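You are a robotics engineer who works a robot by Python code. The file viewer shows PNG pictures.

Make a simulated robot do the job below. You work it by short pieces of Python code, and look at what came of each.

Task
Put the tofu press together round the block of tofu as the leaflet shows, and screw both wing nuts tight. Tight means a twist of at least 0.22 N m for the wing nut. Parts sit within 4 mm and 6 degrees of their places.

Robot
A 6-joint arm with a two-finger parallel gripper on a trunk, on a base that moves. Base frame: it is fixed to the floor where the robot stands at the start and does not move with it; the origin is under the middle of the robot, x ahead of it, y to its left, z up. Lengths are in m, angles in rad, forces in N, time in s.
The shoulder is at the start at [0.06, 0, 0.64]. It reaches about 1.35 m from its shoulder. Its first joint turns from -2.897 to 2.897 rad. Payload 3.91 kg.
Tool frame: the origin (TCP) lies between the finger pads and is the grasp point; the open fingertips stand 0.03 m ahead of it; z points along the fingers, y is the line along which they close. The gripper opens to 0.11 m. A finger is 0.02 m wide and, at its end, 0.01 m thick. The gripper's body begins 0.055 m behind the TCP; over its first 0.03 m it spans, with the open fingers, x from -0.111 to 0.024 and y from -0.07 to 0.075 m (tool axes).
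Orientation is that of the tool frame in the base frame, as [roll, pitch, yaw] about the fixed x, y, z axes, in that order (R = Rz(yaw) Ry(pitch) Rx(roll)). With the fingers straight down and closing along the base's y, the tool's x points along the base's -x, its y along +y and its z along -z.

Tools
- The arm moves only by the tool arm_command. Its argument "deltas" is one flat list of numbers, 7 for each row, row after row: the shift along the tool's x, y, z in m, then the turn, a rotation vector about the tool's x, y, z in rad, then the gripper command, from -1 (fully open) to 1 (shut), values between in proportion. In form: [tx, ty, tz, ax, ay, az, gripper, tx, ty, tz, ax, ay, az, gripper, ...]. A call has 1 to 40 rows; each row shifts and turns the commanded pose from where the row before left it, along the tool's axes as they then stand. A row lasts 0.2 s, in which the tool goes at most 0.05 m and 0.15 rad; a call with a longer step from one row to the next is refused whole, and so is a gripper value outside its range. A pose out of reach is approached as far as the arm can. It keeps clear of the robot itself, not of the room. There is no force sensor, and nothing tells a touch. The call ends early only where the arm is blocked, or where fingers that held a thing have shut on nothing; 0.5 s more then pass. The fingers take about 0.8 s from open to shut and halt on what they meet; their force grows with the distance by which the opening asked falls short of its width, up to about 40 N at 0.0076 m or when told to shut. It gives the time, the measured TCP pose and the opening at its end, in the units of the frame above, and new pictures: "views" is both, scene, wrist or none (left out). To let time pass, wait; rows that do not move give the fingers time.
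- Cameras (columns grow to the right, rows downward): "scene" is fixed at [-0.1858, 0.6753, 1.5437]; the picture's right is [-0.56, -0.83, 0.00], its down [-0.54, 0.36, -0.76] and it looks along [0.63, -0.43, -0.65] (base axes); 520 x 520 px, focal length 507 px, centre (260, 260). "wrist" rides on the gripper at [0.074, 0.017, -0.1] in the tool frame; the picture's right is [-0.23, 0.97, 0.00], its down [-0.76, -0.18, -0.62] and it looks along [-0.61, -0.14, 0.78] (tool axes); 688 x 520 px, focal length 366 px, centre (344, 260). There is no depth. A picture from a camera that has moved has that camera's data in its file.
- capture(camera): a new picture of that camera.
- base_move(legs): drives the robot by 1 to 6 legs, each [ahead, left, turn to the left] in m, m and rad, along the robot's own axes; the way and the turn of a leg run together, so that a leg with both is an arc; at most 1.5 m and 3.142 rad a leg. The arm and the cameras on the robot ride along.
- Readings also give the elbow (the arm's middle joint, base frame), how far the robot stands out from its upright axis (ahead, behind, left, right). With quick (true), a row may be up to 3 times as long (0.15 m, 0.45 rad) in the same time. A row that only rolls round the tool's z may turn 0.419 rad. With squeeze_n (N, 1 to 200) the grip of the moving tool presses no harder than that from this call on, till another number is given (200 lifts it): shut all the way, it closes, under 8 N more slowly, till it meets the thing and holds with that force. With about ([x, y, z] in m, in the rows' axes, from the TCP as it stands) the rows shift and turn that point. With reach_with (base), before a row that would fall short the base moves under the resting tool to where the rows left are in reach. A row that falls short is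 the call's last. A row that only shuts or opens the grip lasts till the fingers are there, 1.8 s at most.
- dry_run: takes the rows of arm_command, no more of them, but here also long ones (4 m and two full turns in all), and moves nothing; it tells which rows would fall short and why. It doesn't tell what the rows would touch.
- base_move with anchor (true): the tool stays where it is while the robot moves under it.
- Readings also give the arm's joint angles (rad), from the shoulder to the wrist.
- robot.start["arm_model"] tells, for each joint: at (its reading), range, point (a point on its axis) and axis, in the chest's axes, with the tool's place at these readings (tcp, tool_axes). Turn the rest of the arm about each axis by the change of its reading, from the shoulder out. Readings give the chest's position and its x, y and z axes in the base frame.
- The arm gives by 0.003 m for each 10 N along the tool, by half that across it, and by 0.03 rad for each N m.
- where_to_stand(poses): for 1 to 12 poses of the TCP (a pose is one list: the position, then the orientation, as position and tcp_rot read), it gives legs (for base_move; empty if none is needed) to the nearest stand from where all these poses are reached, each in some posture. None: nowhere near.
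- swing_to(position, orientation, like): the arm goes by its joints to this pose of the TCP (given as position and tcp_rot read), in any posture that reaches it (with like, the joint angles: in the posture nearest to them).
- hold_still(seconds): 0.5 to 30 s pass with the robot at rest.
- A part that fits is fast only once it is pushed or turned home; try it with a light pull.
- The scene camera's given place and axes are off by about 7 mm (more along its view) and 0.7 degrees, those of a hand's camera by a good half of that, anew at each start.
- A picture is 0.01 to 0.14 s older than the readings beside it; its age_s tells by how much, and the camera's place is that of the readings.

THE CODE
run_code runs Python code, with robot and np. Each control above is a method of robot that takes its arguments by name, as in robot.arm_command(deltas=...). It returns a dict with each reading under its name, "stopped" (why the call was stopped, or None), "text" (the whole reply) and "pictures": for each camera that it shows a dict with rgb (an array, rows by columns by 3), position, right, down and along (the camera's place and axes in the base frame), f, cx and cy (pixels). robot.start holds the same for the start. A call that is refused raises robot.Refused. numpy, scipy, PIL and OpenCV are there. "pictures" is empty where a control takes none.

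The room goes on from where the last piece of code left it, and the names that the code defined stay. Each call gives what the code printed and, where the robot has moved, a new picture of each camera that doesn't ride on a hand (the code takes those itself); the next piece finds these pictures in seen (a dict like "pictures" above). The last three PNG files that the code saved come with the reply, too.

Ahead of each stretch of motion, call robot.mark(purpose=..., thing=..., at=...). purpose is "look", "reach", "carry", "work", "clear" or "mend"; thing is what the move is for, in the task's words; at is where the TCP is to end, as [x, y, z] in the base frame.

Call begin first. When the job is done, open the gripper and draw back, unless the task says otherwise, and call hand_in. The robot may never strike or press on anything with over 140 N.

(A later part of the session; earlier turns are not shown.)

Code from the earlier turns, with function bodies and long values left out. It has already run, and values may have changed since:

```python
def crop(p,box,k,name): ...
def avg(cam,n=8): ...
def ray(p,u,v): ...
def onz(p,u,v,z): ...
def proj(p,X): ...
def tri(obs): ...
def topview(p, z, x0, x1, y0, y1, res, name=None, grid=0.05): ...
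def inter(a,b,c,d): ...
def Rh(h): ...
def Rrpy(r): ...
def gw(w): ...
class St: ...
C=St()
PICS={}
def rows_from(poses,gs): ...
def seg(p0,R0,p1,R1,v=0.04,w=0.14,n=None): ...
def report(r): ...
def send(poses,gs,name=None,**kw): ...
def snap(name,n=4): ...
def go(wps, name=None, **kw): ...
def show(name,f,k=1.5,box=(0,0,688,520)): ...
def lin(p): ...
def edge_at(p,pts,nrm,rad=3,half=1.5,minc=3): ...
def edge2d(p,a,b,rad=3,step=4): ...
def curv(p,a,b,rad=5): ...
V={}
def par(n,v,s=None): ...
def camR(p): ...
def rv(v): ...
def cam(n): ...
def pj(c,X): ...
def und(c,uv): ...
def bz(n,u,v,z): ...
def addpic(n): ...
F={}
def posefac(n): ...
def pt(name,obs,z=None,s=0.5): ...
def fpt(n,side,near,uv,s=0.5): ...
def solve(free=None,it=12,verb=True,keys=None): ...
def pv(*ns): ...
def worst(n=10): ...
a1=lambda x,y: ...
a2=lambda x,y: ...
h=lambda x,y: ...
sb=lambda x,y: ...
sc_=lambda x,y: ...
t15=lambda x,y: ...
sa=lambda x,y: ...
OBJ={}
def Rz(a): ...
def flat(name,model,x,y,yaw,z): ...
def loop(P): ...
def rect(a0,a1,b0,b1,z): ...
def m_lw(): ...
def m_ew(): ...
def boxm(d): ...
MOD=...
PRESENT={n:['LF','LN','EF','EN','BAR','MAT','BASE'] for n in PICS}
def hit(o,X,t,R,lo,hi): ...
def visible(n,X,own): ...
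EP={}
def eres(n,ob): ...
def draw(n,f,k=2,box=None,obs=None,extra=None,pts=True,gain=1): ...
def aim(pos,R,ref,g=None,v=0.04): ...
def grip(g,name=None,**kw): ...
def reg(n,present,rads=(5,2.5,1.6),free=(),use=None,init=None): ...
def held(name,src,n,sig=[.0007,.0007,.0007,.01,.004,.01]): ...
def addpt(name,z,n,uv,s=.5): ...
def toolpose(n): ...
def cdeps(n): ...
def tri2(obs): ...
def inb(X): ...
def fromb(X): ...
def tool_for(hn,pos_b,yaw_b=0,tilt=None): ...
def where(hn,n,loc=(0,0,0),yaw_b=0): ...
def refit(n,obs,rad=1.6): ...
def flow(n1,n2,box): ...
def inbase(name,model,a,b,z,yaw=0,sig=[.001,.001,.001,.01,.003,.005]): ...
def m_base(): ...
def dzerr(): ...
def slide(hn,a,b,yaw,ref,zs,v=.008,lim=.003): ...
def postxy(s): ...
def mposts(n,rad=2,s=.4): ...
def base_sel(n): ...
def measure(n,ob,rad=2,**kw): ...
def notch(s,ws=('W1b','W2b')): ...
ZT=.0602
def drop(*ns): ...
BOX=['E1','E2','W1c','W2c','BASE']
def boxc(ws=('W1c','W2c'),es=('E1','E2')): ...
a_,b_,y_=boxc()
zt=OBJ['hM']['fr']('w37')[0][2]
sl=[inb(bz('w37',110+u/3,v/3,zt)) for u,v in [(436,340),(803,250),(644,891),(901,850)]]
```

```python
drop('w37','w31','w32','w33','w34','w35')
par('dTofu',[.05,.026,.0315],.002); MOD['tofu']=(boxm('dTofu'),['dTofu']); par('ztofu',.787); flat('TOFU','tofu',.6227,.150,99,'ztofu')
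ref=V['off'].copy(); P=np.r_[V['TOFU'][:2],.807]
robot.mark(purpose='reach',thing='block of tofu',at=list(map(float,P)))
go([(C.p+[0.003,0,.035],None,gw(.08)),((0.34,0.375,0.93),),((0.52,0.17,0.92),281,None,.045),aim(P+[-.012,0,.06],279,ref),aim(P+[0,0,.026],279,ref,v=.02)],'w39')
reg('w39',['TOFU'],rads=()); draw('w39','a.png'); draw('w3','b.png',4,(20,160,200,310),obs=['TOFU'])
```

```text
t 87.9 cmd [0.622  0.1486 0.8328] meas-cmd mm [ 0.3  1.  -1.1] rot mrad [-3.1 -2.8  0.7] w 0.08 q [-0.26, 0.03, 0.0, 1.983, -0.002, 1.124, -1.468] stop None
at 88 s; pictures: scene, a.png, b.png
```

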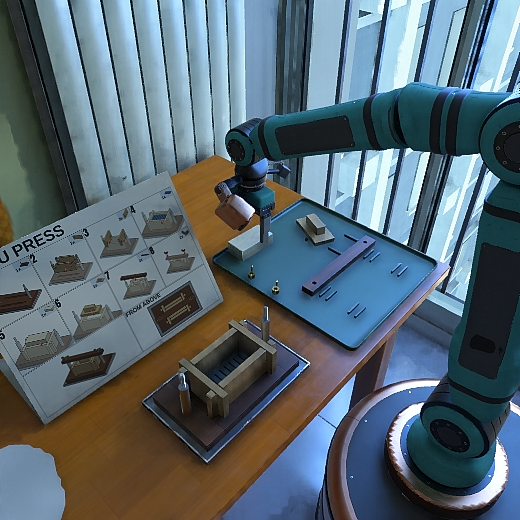

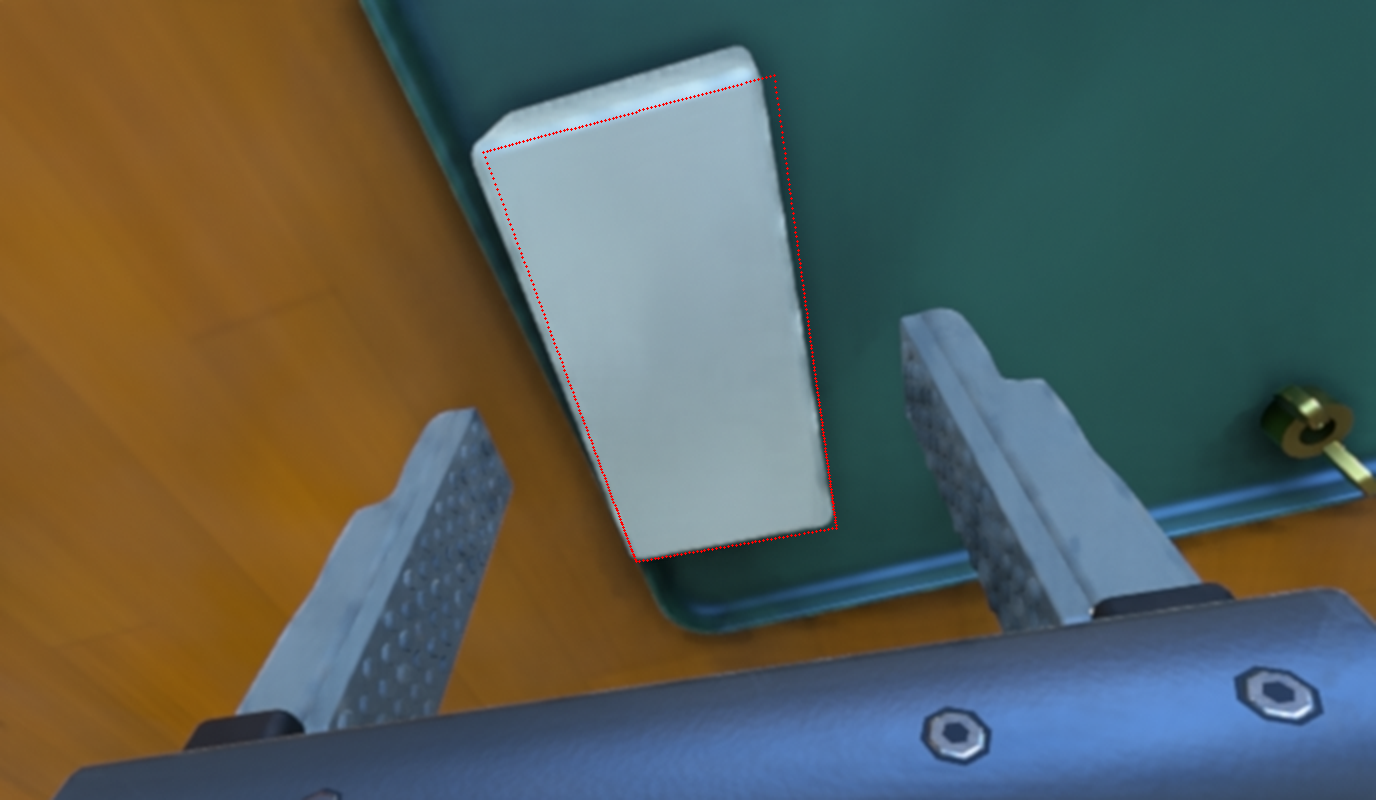

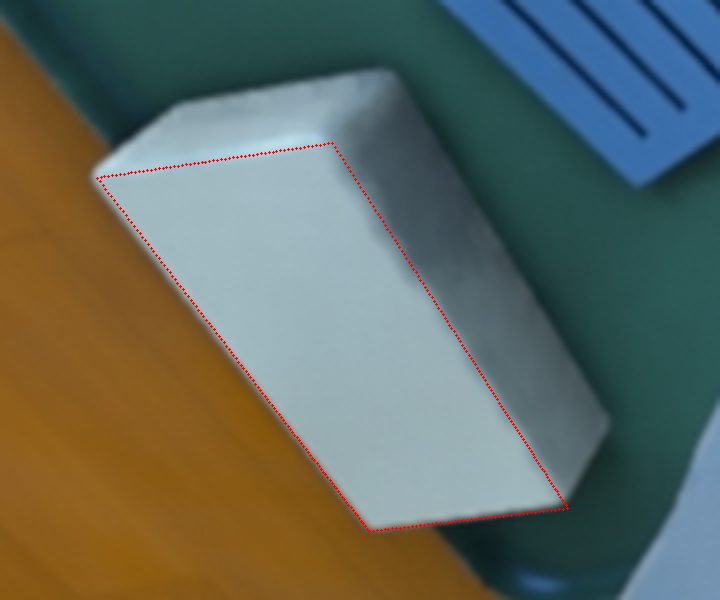

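```python
def m_tofu():
    L,t,H=V['dTofu']; return np.array(rect(-L,L,-t,t,0)+rect(-L,L,-t,t,-H)),[((-L,-t,-H),(L,t,0))]
MOD['tofu']=(m_tofu,['dTofu'])
addpt('n2','znut','w39',h(1316,428),1.5)
for rad in (7,3,2):
    measure('w39','TOFU',rad,sel=[0,1,2,7]); measure('w3','TOFU',2.5,sel=[0,1,6,7]); measure('w4','TOFU',2.5,sel=[0,1,6]); measure('s0','TOFU',1.5,sel=[0,3,1,2])
    solve(['TOFU','ztofu','dTofu','Tw39'],verb=False)
pv('TOFU','ztofu','dTofu','Tw39'); eres('w39','TOFU')
P=np.r_[V['TOFU'][:2],.8065]; hd=np.degrees(V['TOFU'][2])+180
go([aim(P,hd,'w39',gw(.066),v=.013)],'w40')
posefac('w40'); PRESENT['w40']=['TOFU']; V['Tw40'][:]=V['Tw39']
for rad in (6,3,2): measure('w40','TOFU',rad,sel=[0,1,2,7]); solve(['Tw40'],verb=False)
pv('Tw40'); eres('w40','TOFU'); tt,RT=toolpose('w40'); rel=RT.T@(OBJ['TOFU']['fr']()[0]-tt); print(rel)
if len(EP['w40','TOFU'][0])>180 and abs(rel[1])<.002: grip(1,'w41',squeeze_n=6); show('w41','a.png',2,(0,0,688,400))
else: draw('w40','a.png')
```

```text
TOFU [ 624.15  149.28 1747.08] +- [0.2  0.14 1.47]
ztofu [786.09] +- [0.19]
dTofu [50.78 26.38 29.  ] +- [0.09 0.07 0.21]
Tw39 [ 0.14  1.27 -0.88 -1.92 -1.72  0.86] +- [0.22 0.2  0.25 1.59 1.61 1.37]
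w39 TOFU {0: (74, 0.11, 0.28), 1: (34, 0.05, 0.25), 2: (78, 0.05, 0.31), 7: (42, 0.03, 0.2)}
t 88.7 cmd [0.624  0.148  0.8074] meas-cmd mm [ 0.8  2.2 -0.9] rot mrad [-3.6 -3.6  1.4] w 0.0661 q [-0.26, 0.051, 0.0, 2.009, -0.002, 1.08, -1.484] stop None
Tw40 [ 0.04  1.99 -0.4  -3.07 -1.7  -1.3 ] +- [0.06 0.08 0.09 1.51 1.57 0.93]
w40 TOFU {0: (80, -0.02, 0.17), 1: (38, 0.12, 0.28), 2: (85, -0.03, 0.31), 7: (48, 0.09, 0.26)}
[0.0007 0.     0.0209]
t 90.5 cmd [0.624  0.148  0.8074] meas-cmd mm [ 1.7  1.9 -1. ] rot mrad [-0.8 -2.1 -0.6] w 0.0528 q [-0.258, 0.051, 0.0, 2.009, 0.002, 1.08, -1.489] stop None
at 91 s; pictures: scene, a.png
```

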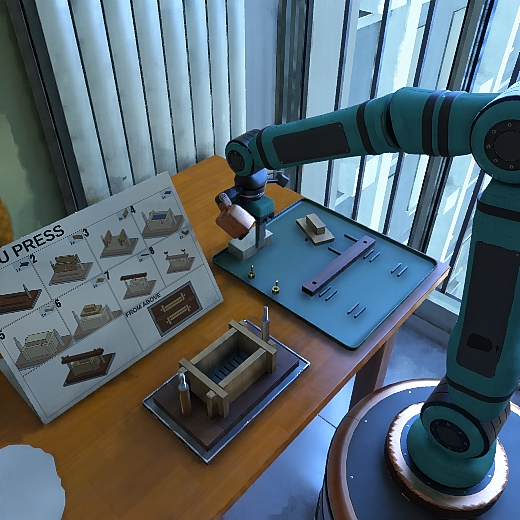

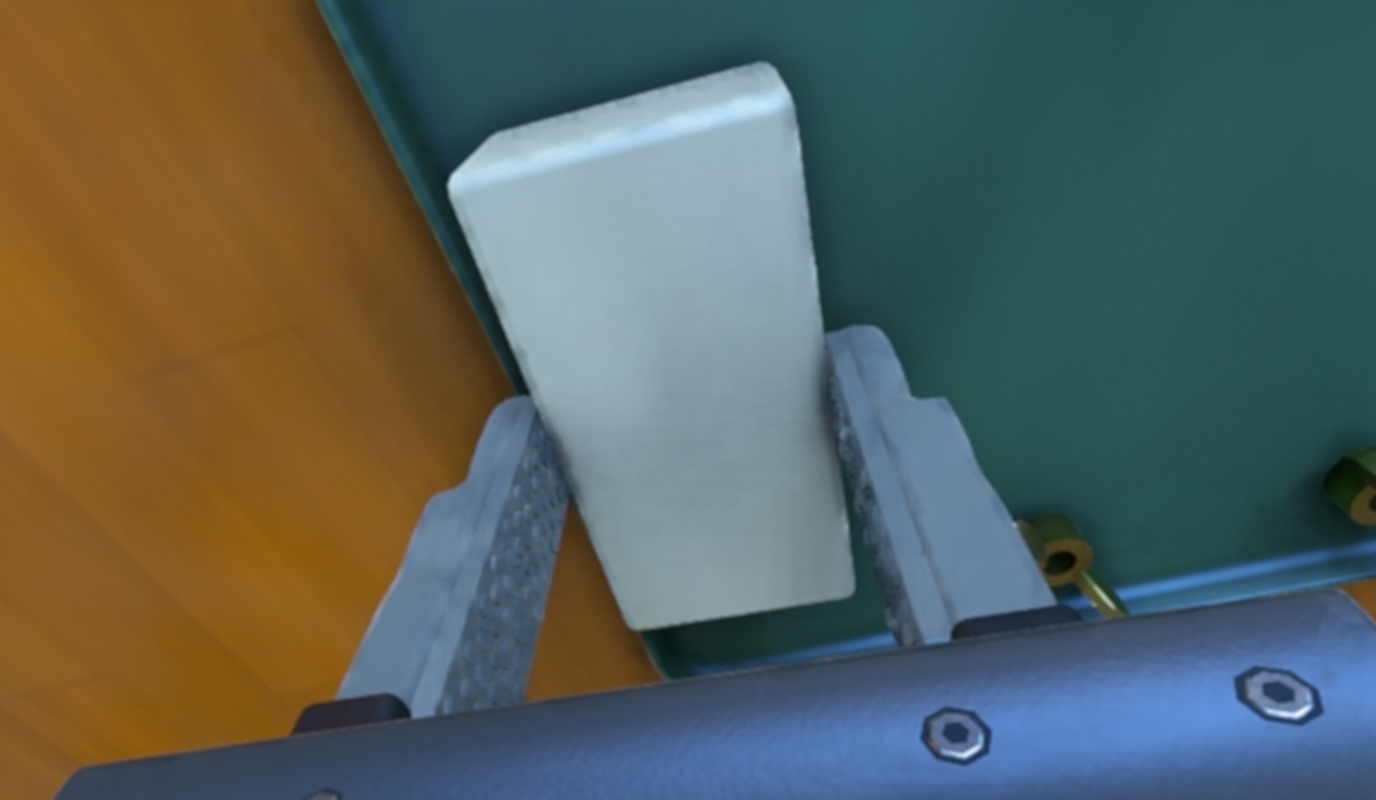

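```python
held('hT','TOFU','w40',sig=[.0007,.001,.0005,.01,.03,.01])
robot.mark(purpose='carry',thing='block of tofu',at=list(map(float,fromb((a_,b_,.09)))))
go([(C.p+[0,0,.006],),(C.p+[0,0,.018],)],'w42')
fl=flow('w41','w42',(235,45,390,100)),flow('w41','w42',(320,280,430,312)); print(fl)
if all(f is not None and abs(f).max()<3 for f in fl):
    ref=(V['Tw36']+V['Tw37'])/2
    go([(C.p+[-.006,0,.022],),(C.p+[-.04,0,.08],None,None,.033),((0.52,0.165,0.935),282),aim(*tool_for('hT',(-.08,-.06,.16),y_),ref),aim(*tool_for('hT',(-.025,-.005,.158),y_),ref),aim(*tool_for('hT',(a_,b_,.138),y_),ref,v=.035),aim(*tool_for('hT',(a_,b_,ZT+.031+.006),y_),ref,v=.02)],'w43')
    reg('w43',['hT']+BOX,use=BOX,rads=(5,3,2,1.6))
    for rad in (4,2): measure('w43','hT',rad,sel=[0,1,2,7]); solve(['hT'],verb=False)
    pv('Tw43','hT'); where('hT','w43',(0,0,-.031)); draw('w43','a.png')
else: show('w42','a.png',2,(0,0,688,400))
```

```text
t 91.5 cmd [0.624  0.148  0.8254] meas-cmd mm [ 1.1  1.3 -2.6] rot mrad [-1.  -1.  -0.6] w 0.0528 q [-0.258, 0.038, 0.0, 1.988, 0.0, 1.114, -1.487] stop None
(array([ 0.76, -1.34], dtype=float32), array([-0.45,  0.11], dtype=float32))
t 95.6 cmd [0.311  0.3988 0.8945] meas-cmd mm [ 1.6  0.3 -1.2] rot mrad [-6.1 -3.5 -6. ] w 0.0528 q [-1.014, -0.183, 0.0, 2.08, -0.009, 1.243, -0.791] stop None
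Tw43 [ 0.78  1.03 -0.5  -5.69 -0.12 -4.82] +- [0.07 0.05 0.07 0.89 0.99 0.39]
hT [ 0.36  0.29 -0.45  1.57 -4.99  1.75] +- [0.09 0.04 0.12 4.68 3.62 1.14]
hT in base mm [-2.61  0.49 66.28] rot mrad [-4.2 -1.3 -5.8]
at 96 s; pictures: scene, a.png
```

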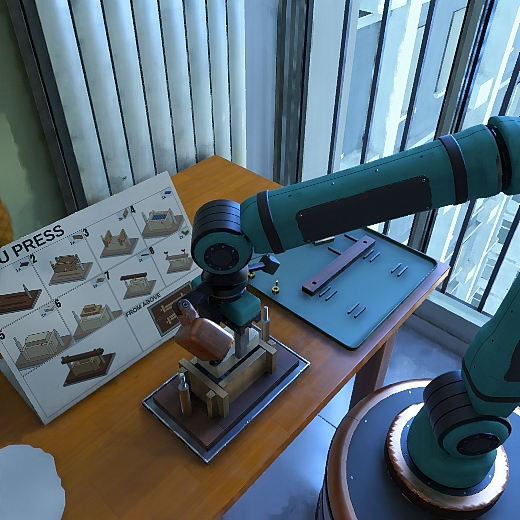

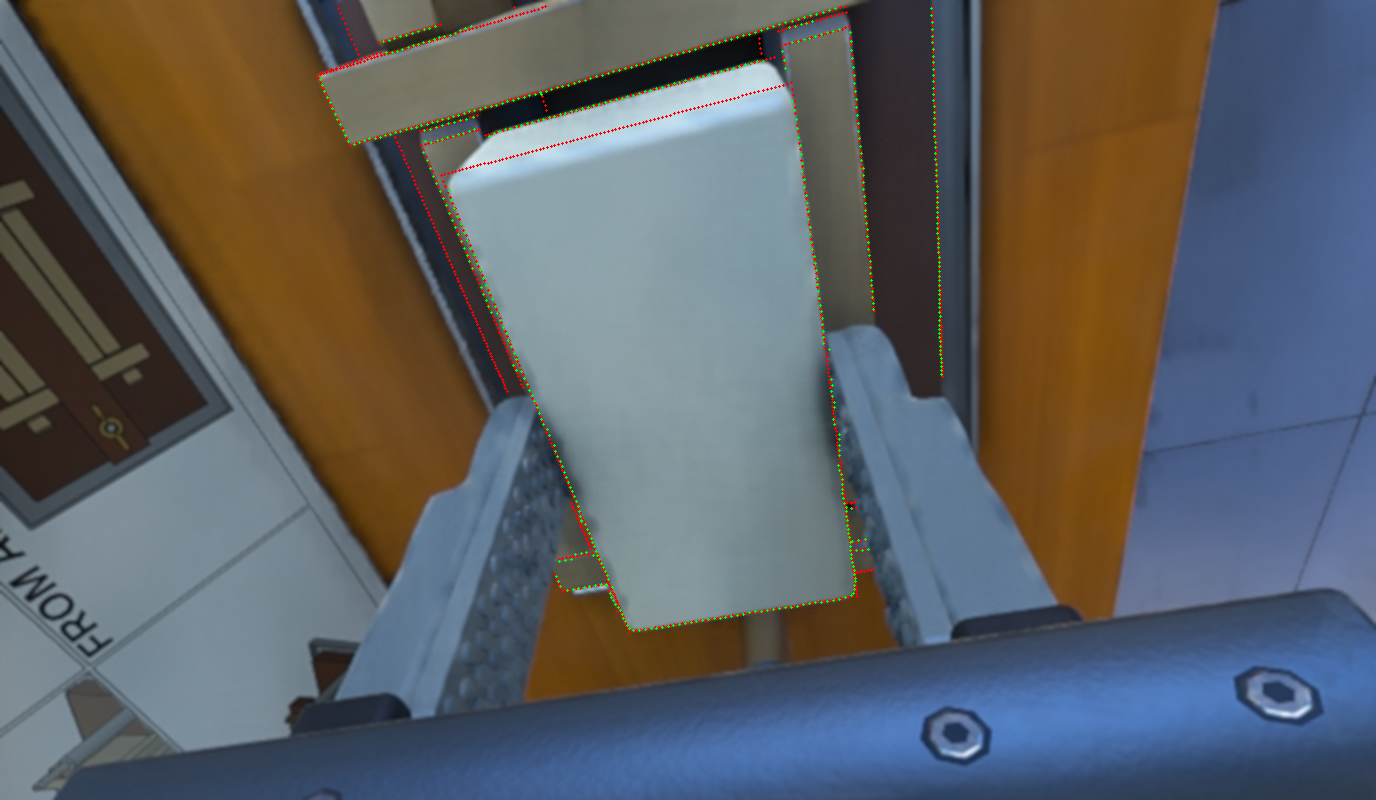

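```python
go([aim(*tool_for('hT',(-.001,b_,.0700),y_),'w43',v=.009)])
robot.mark(purpose='clear',thing='block of tofu',at=list(map(float,C.p+[0,0,.06])))
grip(gw(.068),'w44'); reg('w44',BOX,rads=(4,2,1.6))
inbase('TF','tofu',-.001,0,.036,sig=[.002,.002,.002,.02,.02,.03]); PRESENT['w44'].append('TF'); draw('w44','a.png')
print(inb(toolpose('w44')[0]))
```

```text
t 96.9 cmd [0.3112 0.4006 0.8672] meas-cmd mm [ 1.4  2.6 -1.4] rot mrad [-3.8 -7.3 -1.6] w 0.0528 q [-1.016, -0.164, 0.0, 2.115, -0.009, 1.189, -0.796] stop None
t 97.4 cmd [0.3112 0.4006 0.8672] meas-cmd mm [ 1.8  2.6 -1.7] rot mrad [-5.5 -4.6 -1.6] w 0.0677 q [-1.016, -0.164, 0.0, 2.115, -0.009, 1.19, -0.798] stop None
[ 0.0012 -0.0011  0.0902]
at 97 s; pictures: scene, a.png
```

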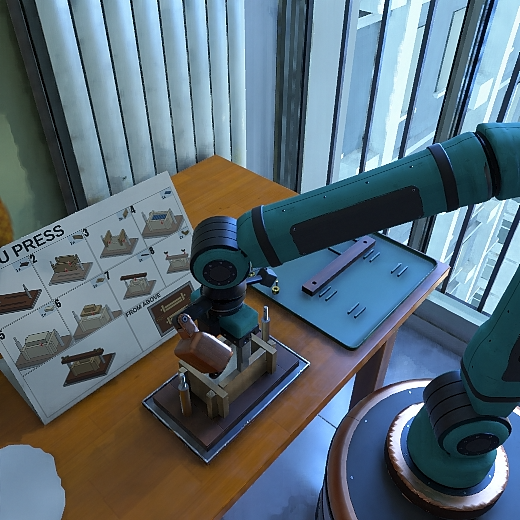

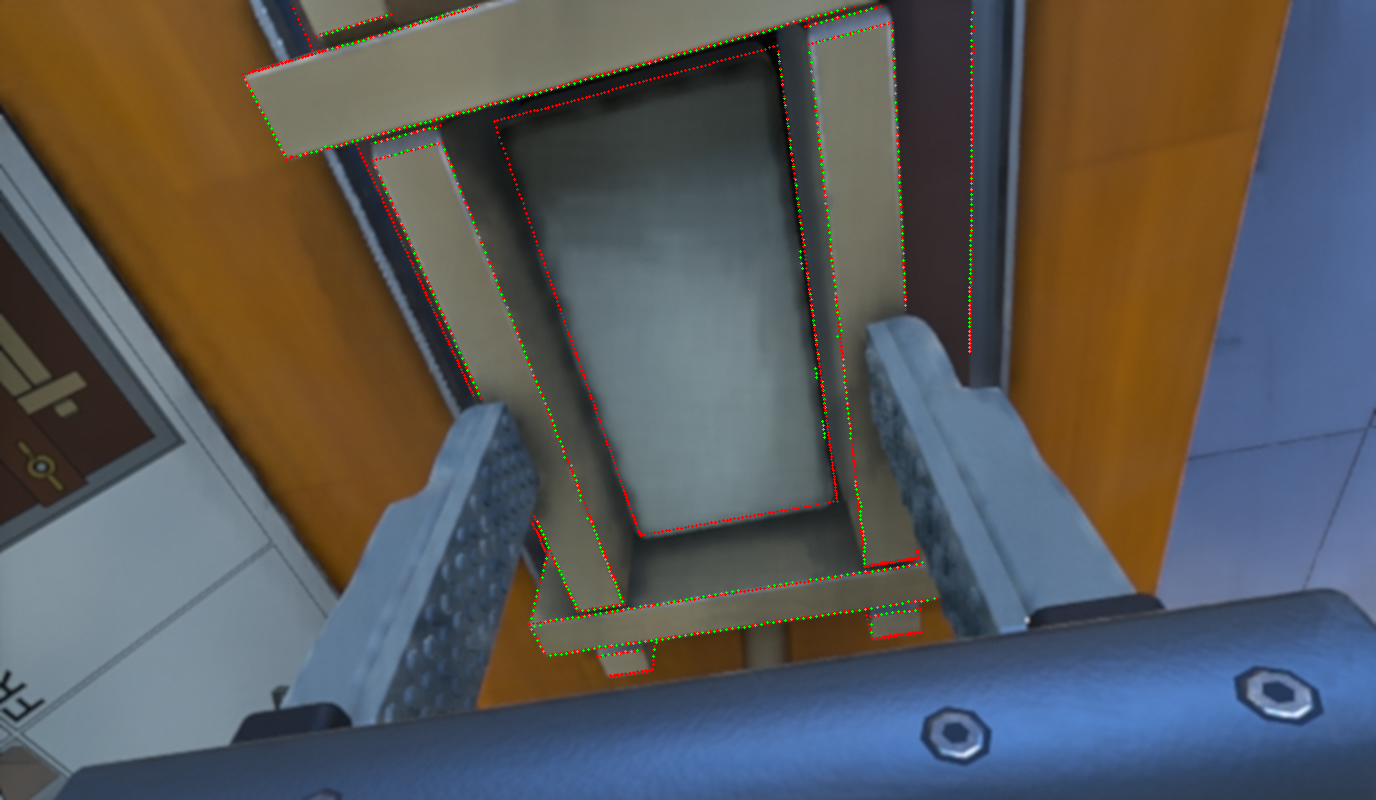

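```python
drop('w44','w43','w40')
def m_lid():
    L,t,H,l,w,hh=V['dLid']; return np.array(rect(-L,L,-t,t,0)+rect(-L,L,-t,t,-H)+rect(-l,l,-w,w,hh)),[((-L,-t,-H),(L,t,0)),((-l,-w,0),(l,w,hh))]
par('dLid',[.0538,.0278,.01,.0305,.012,.0235],.002); MOD['lid']=(m_lid,['dLid']); par('zLID',.7668); flat('LID','lid',.5865,-.021,-10.9,'zLID')
for rad in (4,2):
    for n in ['w1','w2','w3','w18','w25','w30']:
        if 'LID' not in PRESENT[n]: PRESENT[n].append('LID')
        measure(n,'LID',rad,s=.6)
    solve(['LID','zLID','dLid'],verb=False)
pv('LID','zLID','dLid')
ref=V['off'].copy(); P=np.r_[V['LID'][:2],V['zLID']+V['dLid'][5]+.014]; hd=np.degrees(V['LID'][2])+180
robot.mark(purpose='reach',thing='lid (pressing plate)',at=list(map(float,P)))
go([(C.p+[0.003,0,.035],),((0.335,0.365,0.93),276,gw(.05)),((0.53,0.06,0.905),190,None,.045),aim(P+[-.008,.006,.06],hd,ref),aim(P+[0,0,.03],hd,ref,v=.02)],'w45')
reg('w45',['LID'],rads=(6,3,2)); pv('Tw45'); eres('w45','LID'); draw('w45','a.png')
```

```text
LID [ 586.93  -21.12 -188.54] +- [0.08 0.05 1.41]
zLID [766.46] +- [0.1]
dLid [53.27 27.65 10.56 29.91 11.34 24.44] +- [0.08 0.06 0.17 0.08 0.06 0.11]
t 101.7 cmd [ 0.5863 -0.0225  0.8347] meas-cmd mm [-0.1  0.5 -0.4] rot mrad [-1.2 -3.  -3.1] w 0.0499 q [0.042, -0.063, 0.0, 2.075, 0.0, 1.122, 0.147] stop None
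Tw45 [ 0.18  0.37  0.07 -5.07 -4.03 -0.32] +- [0.07 0.08 0.11 1.29 1.1  0.93]
w45 LID {0: (71, -0.18, 0.23), 1: (32, 0.46, 0.11), 2: (49, 0.23, 0.52), 3: (23, 0.08, 0.17), 7: (3, 0.63, 0.01), 8: (41, 0.91, 1.23), 9: (14, -0.72, 0.52), 10: (29, -0.13, 0.3), 11: (20, -0.85, 0.71)}
at 102 s; pictures: scene, a.png
```

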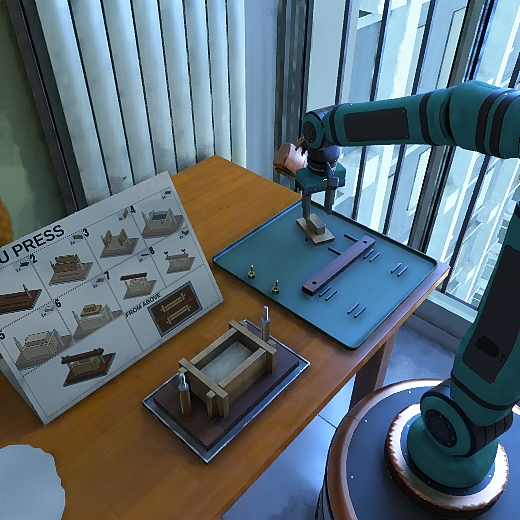

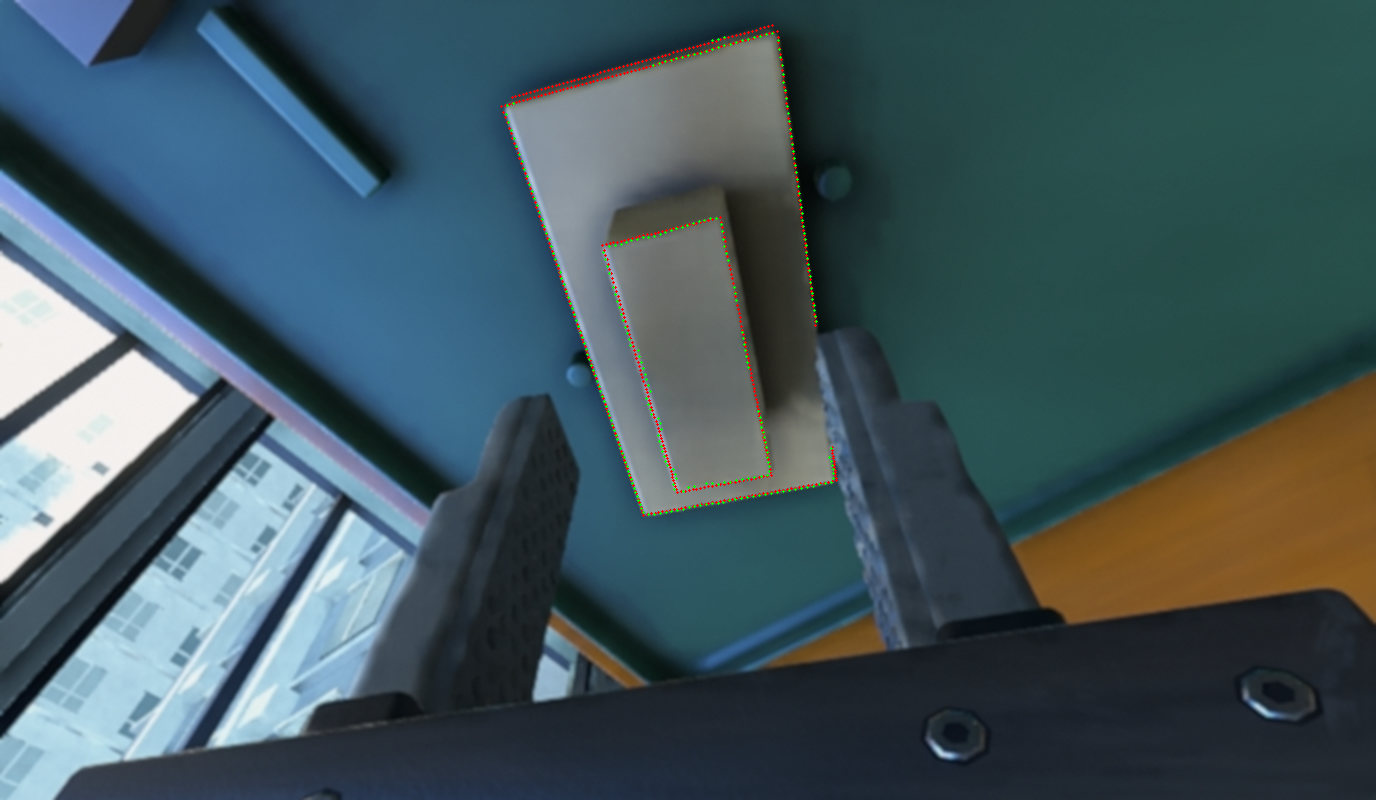

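```python
go([aim(P,hd,'w45',gw(.04),v=.015)],'w46')
reg('w46',['LID'],rads=(6,3,2)); tt,RT=toolpose('w46'); rel=RT.T@(OBJ['LID']['fr']()[0]-tt); print(rel,len(EP['w46','LID'][0]))
if len(EP['w46','LID'][0])>200 and abs(rel[1])<.0025:
    grip(1,'w47',squeeze_n=30); held('hL','LID','w46',sig=[.0007,.001,.0003,.007,.004,.01])
    reg('w47',['hL'],free=['hL'],rads=(4,2)); pv('hL')
    robot.mark(purpose='carry',thing='lid (pressing plate)',at=list(map(float,fromb((a_,b_,.086)))))
    ref=(V['Tw36']+V['Tw37']+V['Tw43'])/3
    go([(C.p+[0,0,.02],None,None,.02),(C.p+[-.005,.008,.06],),((0.50,0.115,0.93),215),aim(*tool_for('hL',(-.07,-.035,.15),y_),ref),aim(*tool_for('hL',(-.012,-.002,.14),y_),ref),aim(*tool_for('hL',(a_,b_,.118),y_),ref,v=.035),aim(*tool_for('hL',(a_,b_,ZT+.011+.006),y_),ref,v=.02)],'w48')
    reg('w48',['hL']+BOX,use=BOX,rads=(5,3,2,1.6)); print(flow('w47','w48',(295,100,385,170)))
    pv('Tw48'); where('hL','w48',(0,0,-.011)); draw('w48','a.png',3,(110,0,500,350))
else: draw('w46','a.png')
```

```text
t 102.6 cmd [ 0.5867 -0.0215  0.8048] meas-cmd mm [ 0.2  0.9 -1.4] rot mrad [-4.5 -4.1 -3.4] w 0.0399 q [0.038, -0.04, 0.0, 2.112, 0.0, 1.068, 0.152] stop None
[ 0.0002 -0.0002  0.0384] 251
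t 103.6 cmd [ 0.5867 -0.0215  0.8048] meas-cmd mm [ 0.2  0.9 -1.8] rot mrad [-5.5 -2.9 -4.4] w 0.0232 q [0.04, -0.038, 0.0, 2.112, 0.0, 1.068, 0.15] stop None
hL [-0.08  0.51 -0.45 -6.33 -3.69 -2.66] +- [0.03 0.04 0.09 1.8  1.04 1.18]
t 108.9 cmd [0.3111 0.3985 0.8917] meas-cmd mm [ 2.8  2.8 -0.9] rot mrad [-0.1 -1.2 -3.4] w 0.0231 q [-1.014, -0.183, 0.0, 2.086, -0.014, 1.229, -0.789] stop None
[ -3.27 -17.99]
Tw48 [ 1.33  2.01 -0.84 -3.17 -5.13 -1.7 ] +- [0.07 0.05 0.06 0.96 0.89 0.34]
hL in base mm [-1.28 -0.83 65.62] rot mrad [-7.2  1.2 -0.3]
at 109 s; pictures: scene, a.png
```

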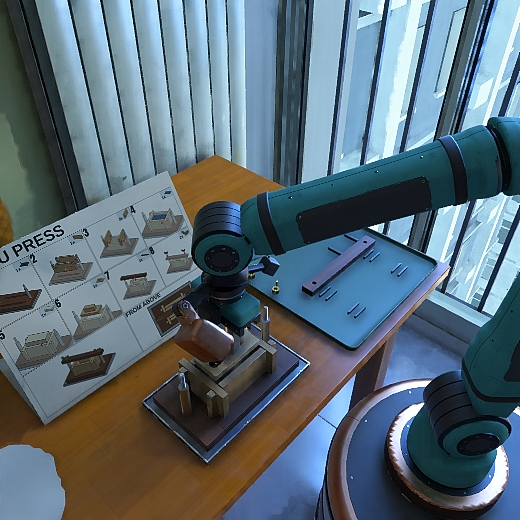

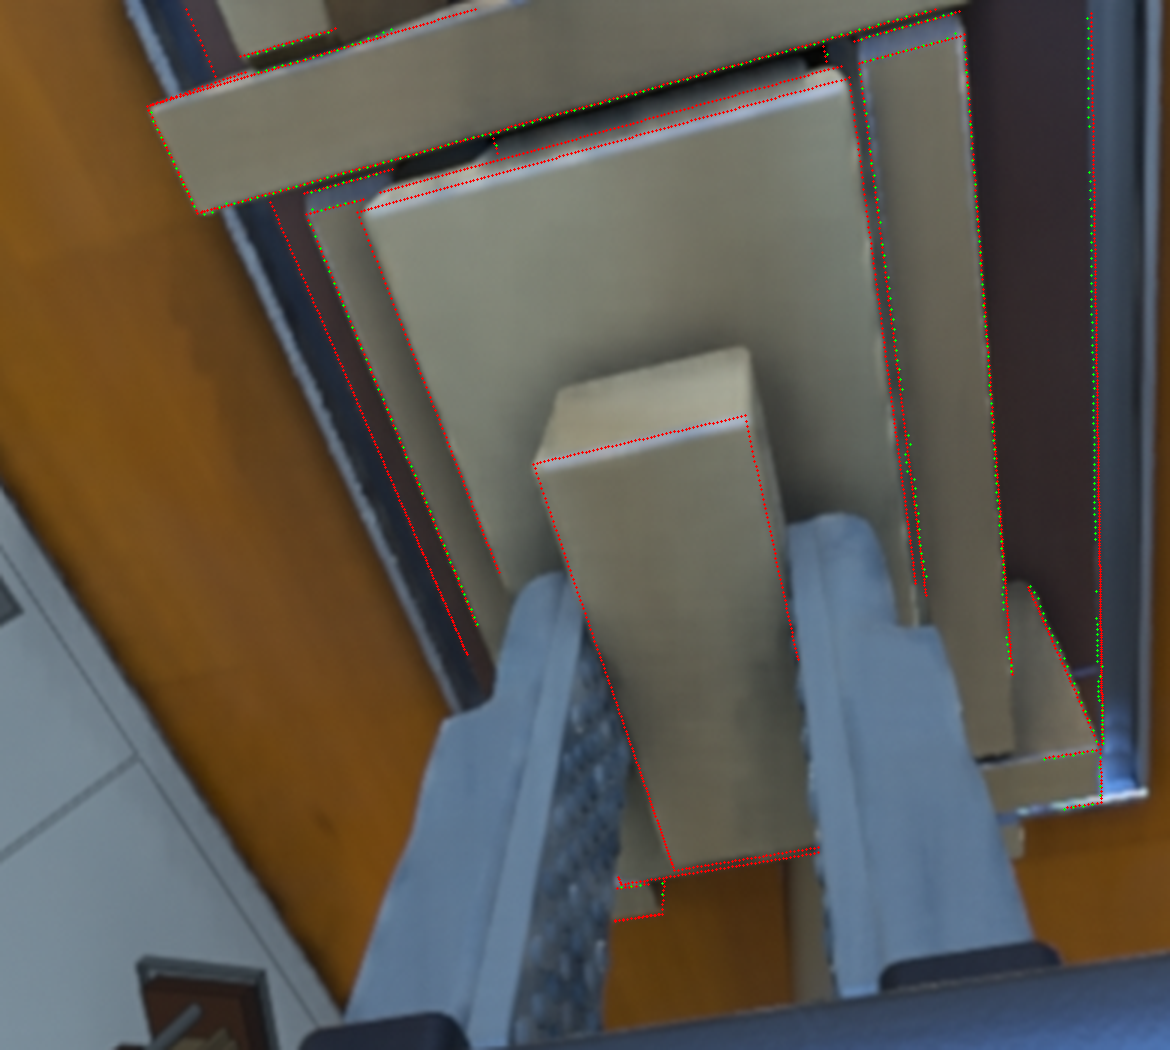

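```python
ok=slide('hL',a_+.0001,b_,y_,'w48',[(ZT+.011+.002,ZT+.011+.001,ZT+.011-.006),(.051,.0468)],v=.006,lim=.003)
snap('w49'); reg('w49',['hL']+BOX,use=BOX,rads=(5,3,2,1.6)); pv('Tw49'); where('hL','w49'); draw('w49','a.png',3,(110,0,500,350))
```

```text
t 110.1 cmd [0.3106 0.398  0.8802] meas-cmd mm [ 1.9  3.6 -1.6] rot mrad [-6.8 -0.  -1.5] w 0.0231 q [-1.014, -0.175, 0.0, 2.101, -0.007, 1.213, -0.792] stop None
t 111.3 cmd [0.3106 0.398  0.8618] meas-cmd mm [1.  2.6 0.5] rot mrad [-4.9  0.4 -1.5] w 0.0231 q [-1.012, -0.168, 0.0, 2.126, -0.003, 1.18, -0.794] stop None
Tw49 [ 0.57  2.03  1.35 -0.8   0.75  0.04] +- [0.04 0.02 0.05 0.72 0.88 0.3 ]
hL in base mm [-1.22  1.05 48.99] rot mrad [ 5.1 -3.7 -0.5]
at 111 s; pictures: scene, a.png
```

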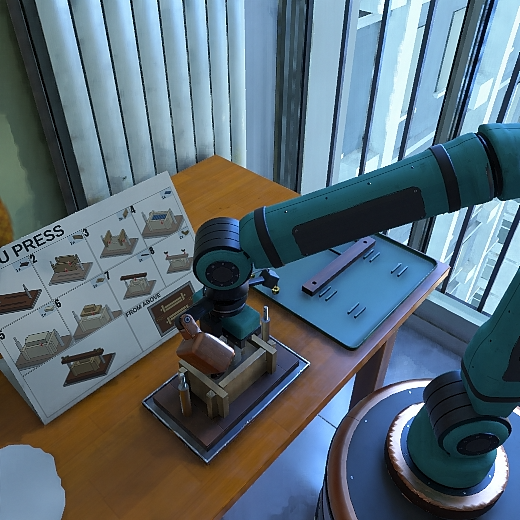

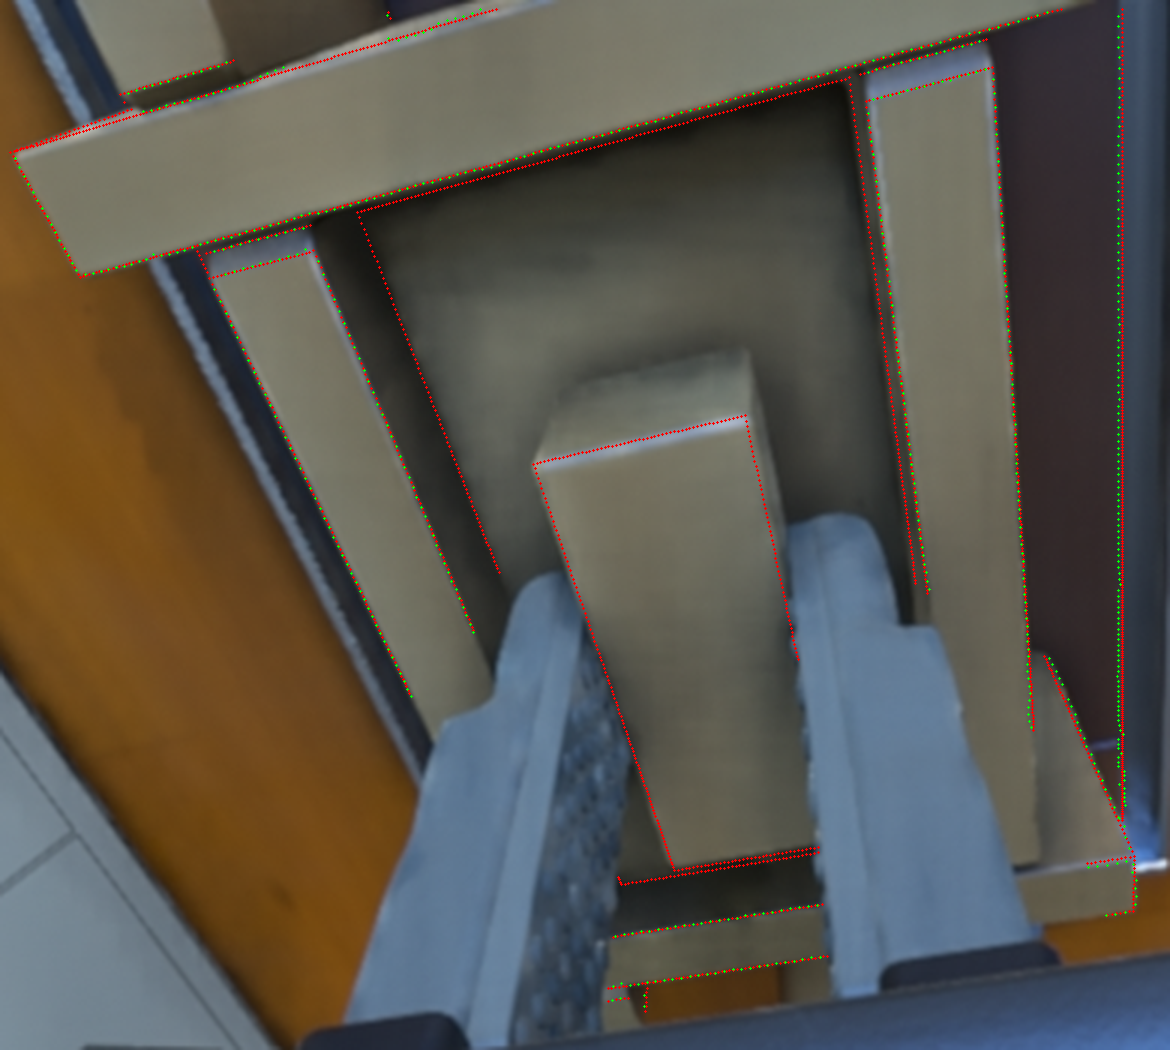

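```python
drop('w49','w48','w47','w46')
tb,Rb=OBJ['BAR']['fr']()
for n,uv in [('w3',h(384,84)),('w3',h(494,54)),('w18',h(270,324)),('w18',h(428,290))]: print('rib',(bz(n,*uv,.761)-tb)@Rb)
print(tri2(dict(w3=h(386,93),w18=h(413,558),w30=h(366,167))))
robot.mark(purpose='clear',thing='lid (pressing plate)',at=[0.345,0.33,0.95])
send([(C.p+[0,0,.0015],C.R)],[1]); grip(gw(.030))
go([(C.p+[0,0,.018],None,None,.02),(C.p+[0.003,-.006,.055],None,gw(.055)),((0.345,0.33,0.95),)],'w50')
inbase('LD','lid',-.0012,.0008,.049)
BOX2=BOX+['LD']; reg('w50',BOX2,free=['LD'],rads=(5,3,2)); pv('Tw50','LD'); draw('w50','a.png')
ref=(V['Tw18']+V['Tw5'])/2; P=tb+Rb@[-.046,0,0]; P[2]=.7885; hd=np.degrees(V['BAR'][2])+180
robot.mark(purpose='reach',thing='crossbar',at=list(map(float,P)))
go([((0.43,0.06,0.91),None,None,.045),aim(P+[-.003,.01,.062],hd,ref),aim(P+[0,0,.028],hd,ref,v=.02)],'w51')
reg('w51',['BAR'],rads=(6,3,2)); pv('Tw51','zbar'); eres('w51','BAR'); draw('w51','b.png')
```

```text
rib [-0.0334 -0.061  -0.0101]
rib [-0.0329 -0.0216 -0.0101]
rib [-0.1034 -0.0615 -0.0101]
rib [-0.1032 -0.0223 -0.0101]
(array([ 0.5144, -0.0034,  0.7629]), [array([ 0.9, -0.1]), array([-0.1,  0.1]), array([-0.2,  1.3])])
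t 111.5 cmd [0.3106 0.398  0.8633] meas-cmd mm [ 1.1  2.5 -1. ] rot mrad [-4.9  0.4 -1.5] w 0.0231 q [-1.012, -0.168, 0.0, 2.126, -0.003, 1.182, -0.796] stop None
t 112.2 cmd [0.3106 0.398  0.8633] meas-cmd mm [ 2.2  1.8 -1.6] rot mrad [-2.9  5.  -2.5] w 0.0299 q [-1.011, -0.166, 0.0, 2.126, -0.003, 1.182, -0.798] stop None
t 113.5 cmd [0.345 0.33  0.95 ] meas-cmd mm [-1.8  1.8  0.3] rot mrad [4.1 1.6 1.5] w 0.0551 q [-0.862, -0.267, 0.0, 2.047, 0.0, 1.353, -0.948] stop None
Tw50 [-1.17  0.96 -0.1   7.26  2.17  0.93] +- [0.11 0.08 0.1  0.65 0.76 0.38]
LD [-1.12  1.43 49.71 17.72  9.85 -2.86] +- [0.4  0.1  0.54 4.01 2.08 2.24]
t 116.6 cmd [ 0.4586 -0.0331  0.8165] meas-cmd mm [ 1.2 -0.6 -0.8] rot mrad [-0.2 -2.4  3.4] w 0.0551 q [0.082, -0.267, 0.0, 2.3, 0.0, 1.105, -1.885] stop None
Tw51 [ 0.81  0.76 -1.89 -1.3  -2.82  2.58] +- [0.16 0.56 0.32 1.63 1.65 0.82]
zbar [771.13] +- [0.34]
w51 BAR {0: (100, 0.22, 0.19), 2: (98, 0.33, 0.49)}
at 117 s; pictures: scene, a.png, b.png
```

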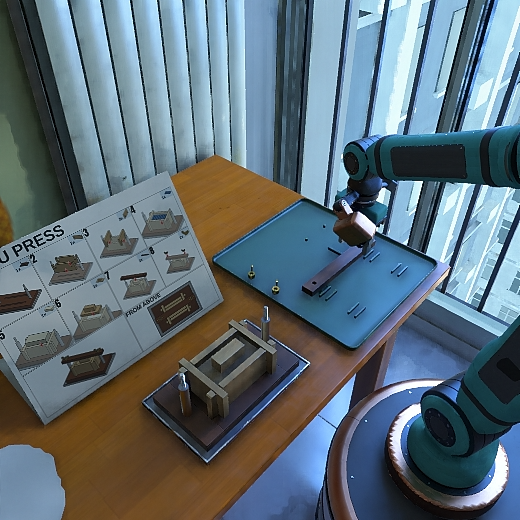

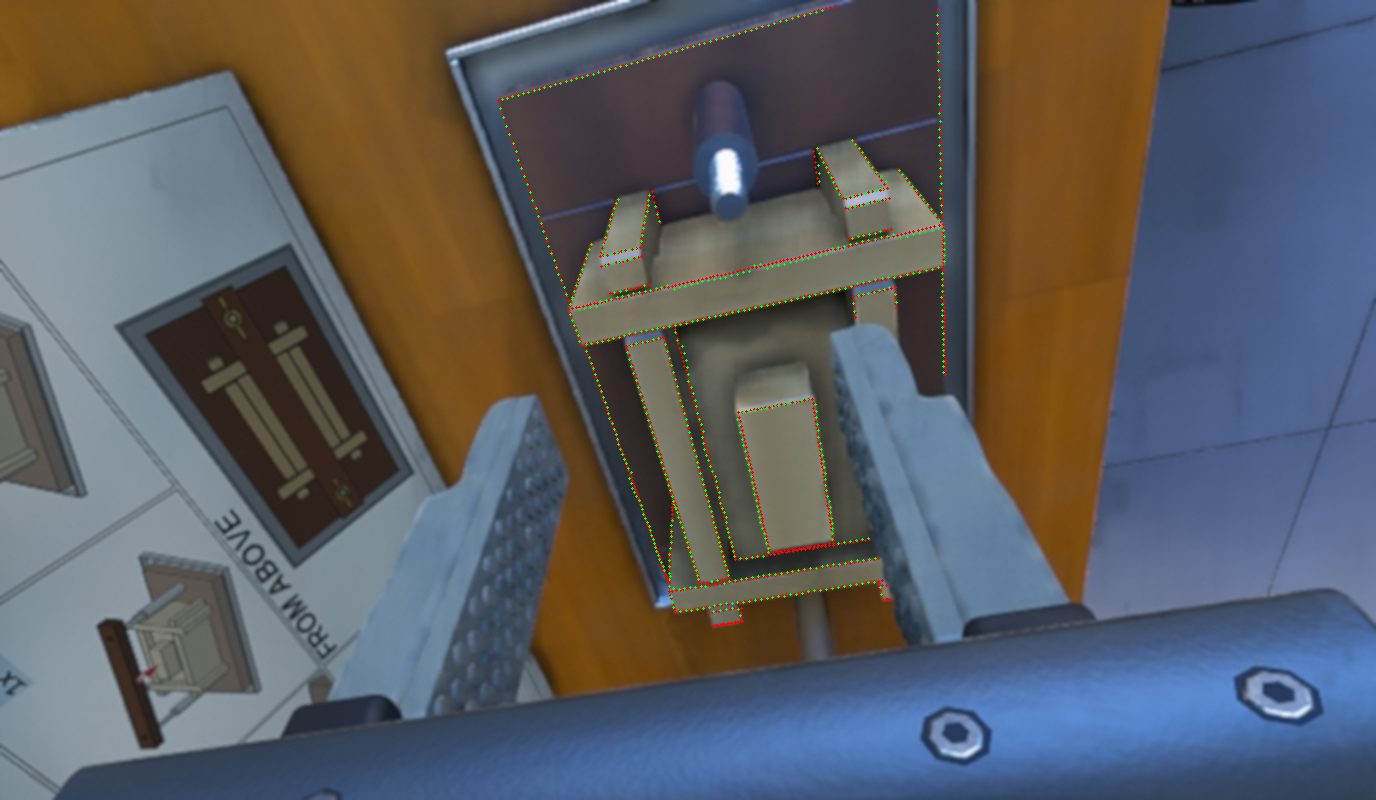

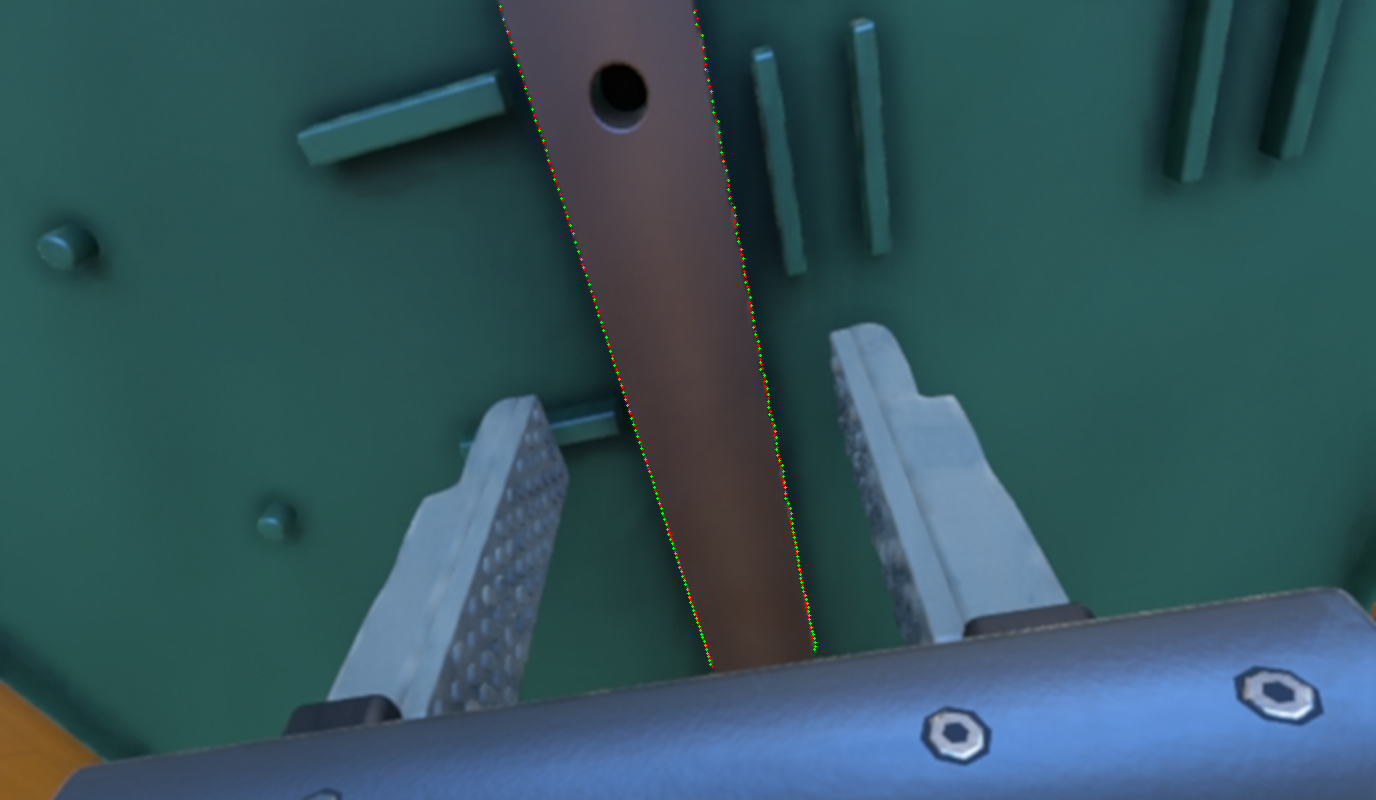

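```python
drop('w45'); par('dH',[.1,.005],[.001,.001])
def mcirc(n,key,get,deps,rad=2,s=.4,arc=None,minc=4,vis=None):
    c=cam(n); t,R,r=get(); px=r*c[2]/((t-c[0])@c[1][:,2]); N=int(np.clip(px*4,16,80)); th=np.linspace(0,2*np.pi,N,endpoint=False)
    if arc is not None: th=th[arc(th)]
    ring=lambda th:t+r*np.c_[np.cos(th),np.sin(th),0*th]@R.T
    th=th[visible(n,ring(th),vis)]
    uv=pj(c,ring(th)); tt=pj(c,ring(th+.01))-uv; tt/=np.linalg.norm(tt,axis=1,keepdims=True)
    pts=edge_at(PICS[n],uv,np.c_[-tt[:,1],tt[:,0]],rad,half=.75,minc=minc)
    if len(pts)<4: F.pop(('o',n,key),None); return
    w=1/(s*np.sqrt(max(1,len(pts)/12))); EP[n,key]=(pts,np.zeros(len(pts),int),np.full(len(pts),w))
    def fn():
        c=cam(n); t,R,r=get(); d=np.c_[und(c,pts),np.ones(len(pts))]@c[1].T@R; o=(c[0]-t)@R; k=-o[2]/d[:,2]; X=o+d*k[:,None]
        return (np.linalg.norm(X[:,:2],axis=1)-r)*c[2]/k*w
    F['o',n,key]=(deps+cdeps(n),fn)
def mhole(n,ob,sg,rad=2):
    def get():
        t,R=OBJ[ob]['fr'](n); return t+R[:,0]*sg*V['dH'][0],R,V['dH'][1]
    mcirc(n,(ob,sg),get,OBJ[ob]['dp']+['dH'],rad,vis=ob)
addpt('h1','zbar','w51',h(619,97)); solve(['Tw51'],verb=False)
for it in range(2):
    for n,sg in [('w51',-1),('w18',-1),('w26',-1),('w25',-1),('w2',-1),('w13',1),('w4',1),('w3',1)]: mhole(n,'BAR',sg,2)
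    solve()
pv('dH','dP','BAR','zbar','Tw51','he'); tb,Rb=OBJ['BAR']['fr']()
for uv,z in [((612,411),.762),((618,432),.762),((797,274),.760)]: print('rib',(bz('w51',*h(*uv),z)-tb)@Rb)
print([(np.r_[V[k],V['zbar']]-tb)@Rb for k in ('h1','h2')])
```

```text
cost 3817.3 n 20069
cost 3818.0 n 20064
dH [99.85  4.73] +- [0.08 0.02]
dP [99.78  7.83  3.99 -0.35 -0.22] +- [0.09 0.02 0.02 0.07 0.05]
BAR [ 448.63   12.93 1801.06] +- [0.22 0.23 0.65]
zbar [771.32] +- [0.37]
Tw51 [ 0.76  0.31 -1.96 -1.11 -2.97  1.6 ] +- [0.24 0.25 0.37 1.63 1.66 0.83]
he [-3.94 -0.01  3.2   8.8  -1.87 -0.26] +- [0.15 0.1  0.3  0.5  0.62 0.67]
rib [-0.0373 -0.0212 -0.0093]
rib [-0.0315 -0.0215 -0.0093]
rib [-0.059   0.0254 -0.0113]
[array([-0.0996, -0.0001,  0.    ]), array([ 0.0999, -0.    ,  0.    ])]
at 117 s; pictures: none, as the robot has not moved
```

```python
P=tb+Rb@[-.0505,0,0]; P[2]=.7908; hd=np.degrees(V['BAR'][2])+180
go([aim(P,hd,'w51',gw(.044),v=.014)],'w52')
reg('w52',['BAR'],rads=(6,3),init=V['Tw51'].copy())
for rad in (5,2): mhole('w52','BAR',-1,rad); measure('w52','BAR',2); solve(['Tw52'],verb=False)
tt,RT=toolpose('w52'); rel=RT.T@(tb-tt); print(rel,len(EP['w52','BAR'][0])); pv('Tw52')
if len(EP['w52','BAR'][0])>150 and abs(rel[1])<.0025 and rel[2]<.022:
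    grip(1,'w53',squeeze_n=200); held('hB','BAR','w52',sig=[.001,.001,.0005,.01,.01,.01])
    robot.mark(purpose='carry',thing='crossbar',at=list(map(float,fromb((-.05,0,.11)))))
    go([(C.p+[0,0,.01],),(C.p+[0,0,.035],)],'w54')
    reg('w54',['hB'],free=['hB'],rads=(4,2)); mhole('w54','hB',-1,3); solve(['hB'],verb=False); pv('hB'); print(flow('w53','w54',(280,20,350,100))); draw('w54','a.png')
else: draw('w52','a.png')
```

```text
t 117.4 cmd [ 0.4594 -0.0366  0.7928] meas-cmd mm [0.5 0.5 0.6] rot mrad [ 1.  -3.1  3.1] w 0.044 q [0.091, -0.246, 0.0, 2.328, 0.0, 1.058, -1.892] stop None
[-0.0501  0.0003  0.0204] 175
Tw52 [ 0.98  0.71 -1.09 -0.18 -3.18  2.14] +- [0.05 0.07 0.24 1.61 1.65 0.74]
t 118.2 cmd [ 0.4594 -0.0366  0.7928] meas-cmd mm [0.9 0.9 0.1] rot mrad [-1.5 -1.4  4.1] w 0.0289 q [0.089, -0.246, 0.0, 2.328, 0.0, 1.056, -1.89] stop None
t 119.2 cmd [ 0.4594 -0.0366  0.8278] meas-cmd mm [1.2 0.4 0.2] rot mrad [-1.5 -1.4  3.1] w 0.0289 q [0.089, -0.272, 0.0, 2.279, -0.002, 1.133, -1.89] stop None
hB [ 0.13  0.3  -0.37 -9.87  5.45 -0.73] +- [0.08 0.13 0.41 9.41 5.01 1.51]
[-0.7   0.82]
at 119 s; pictures: scene, a.png
```

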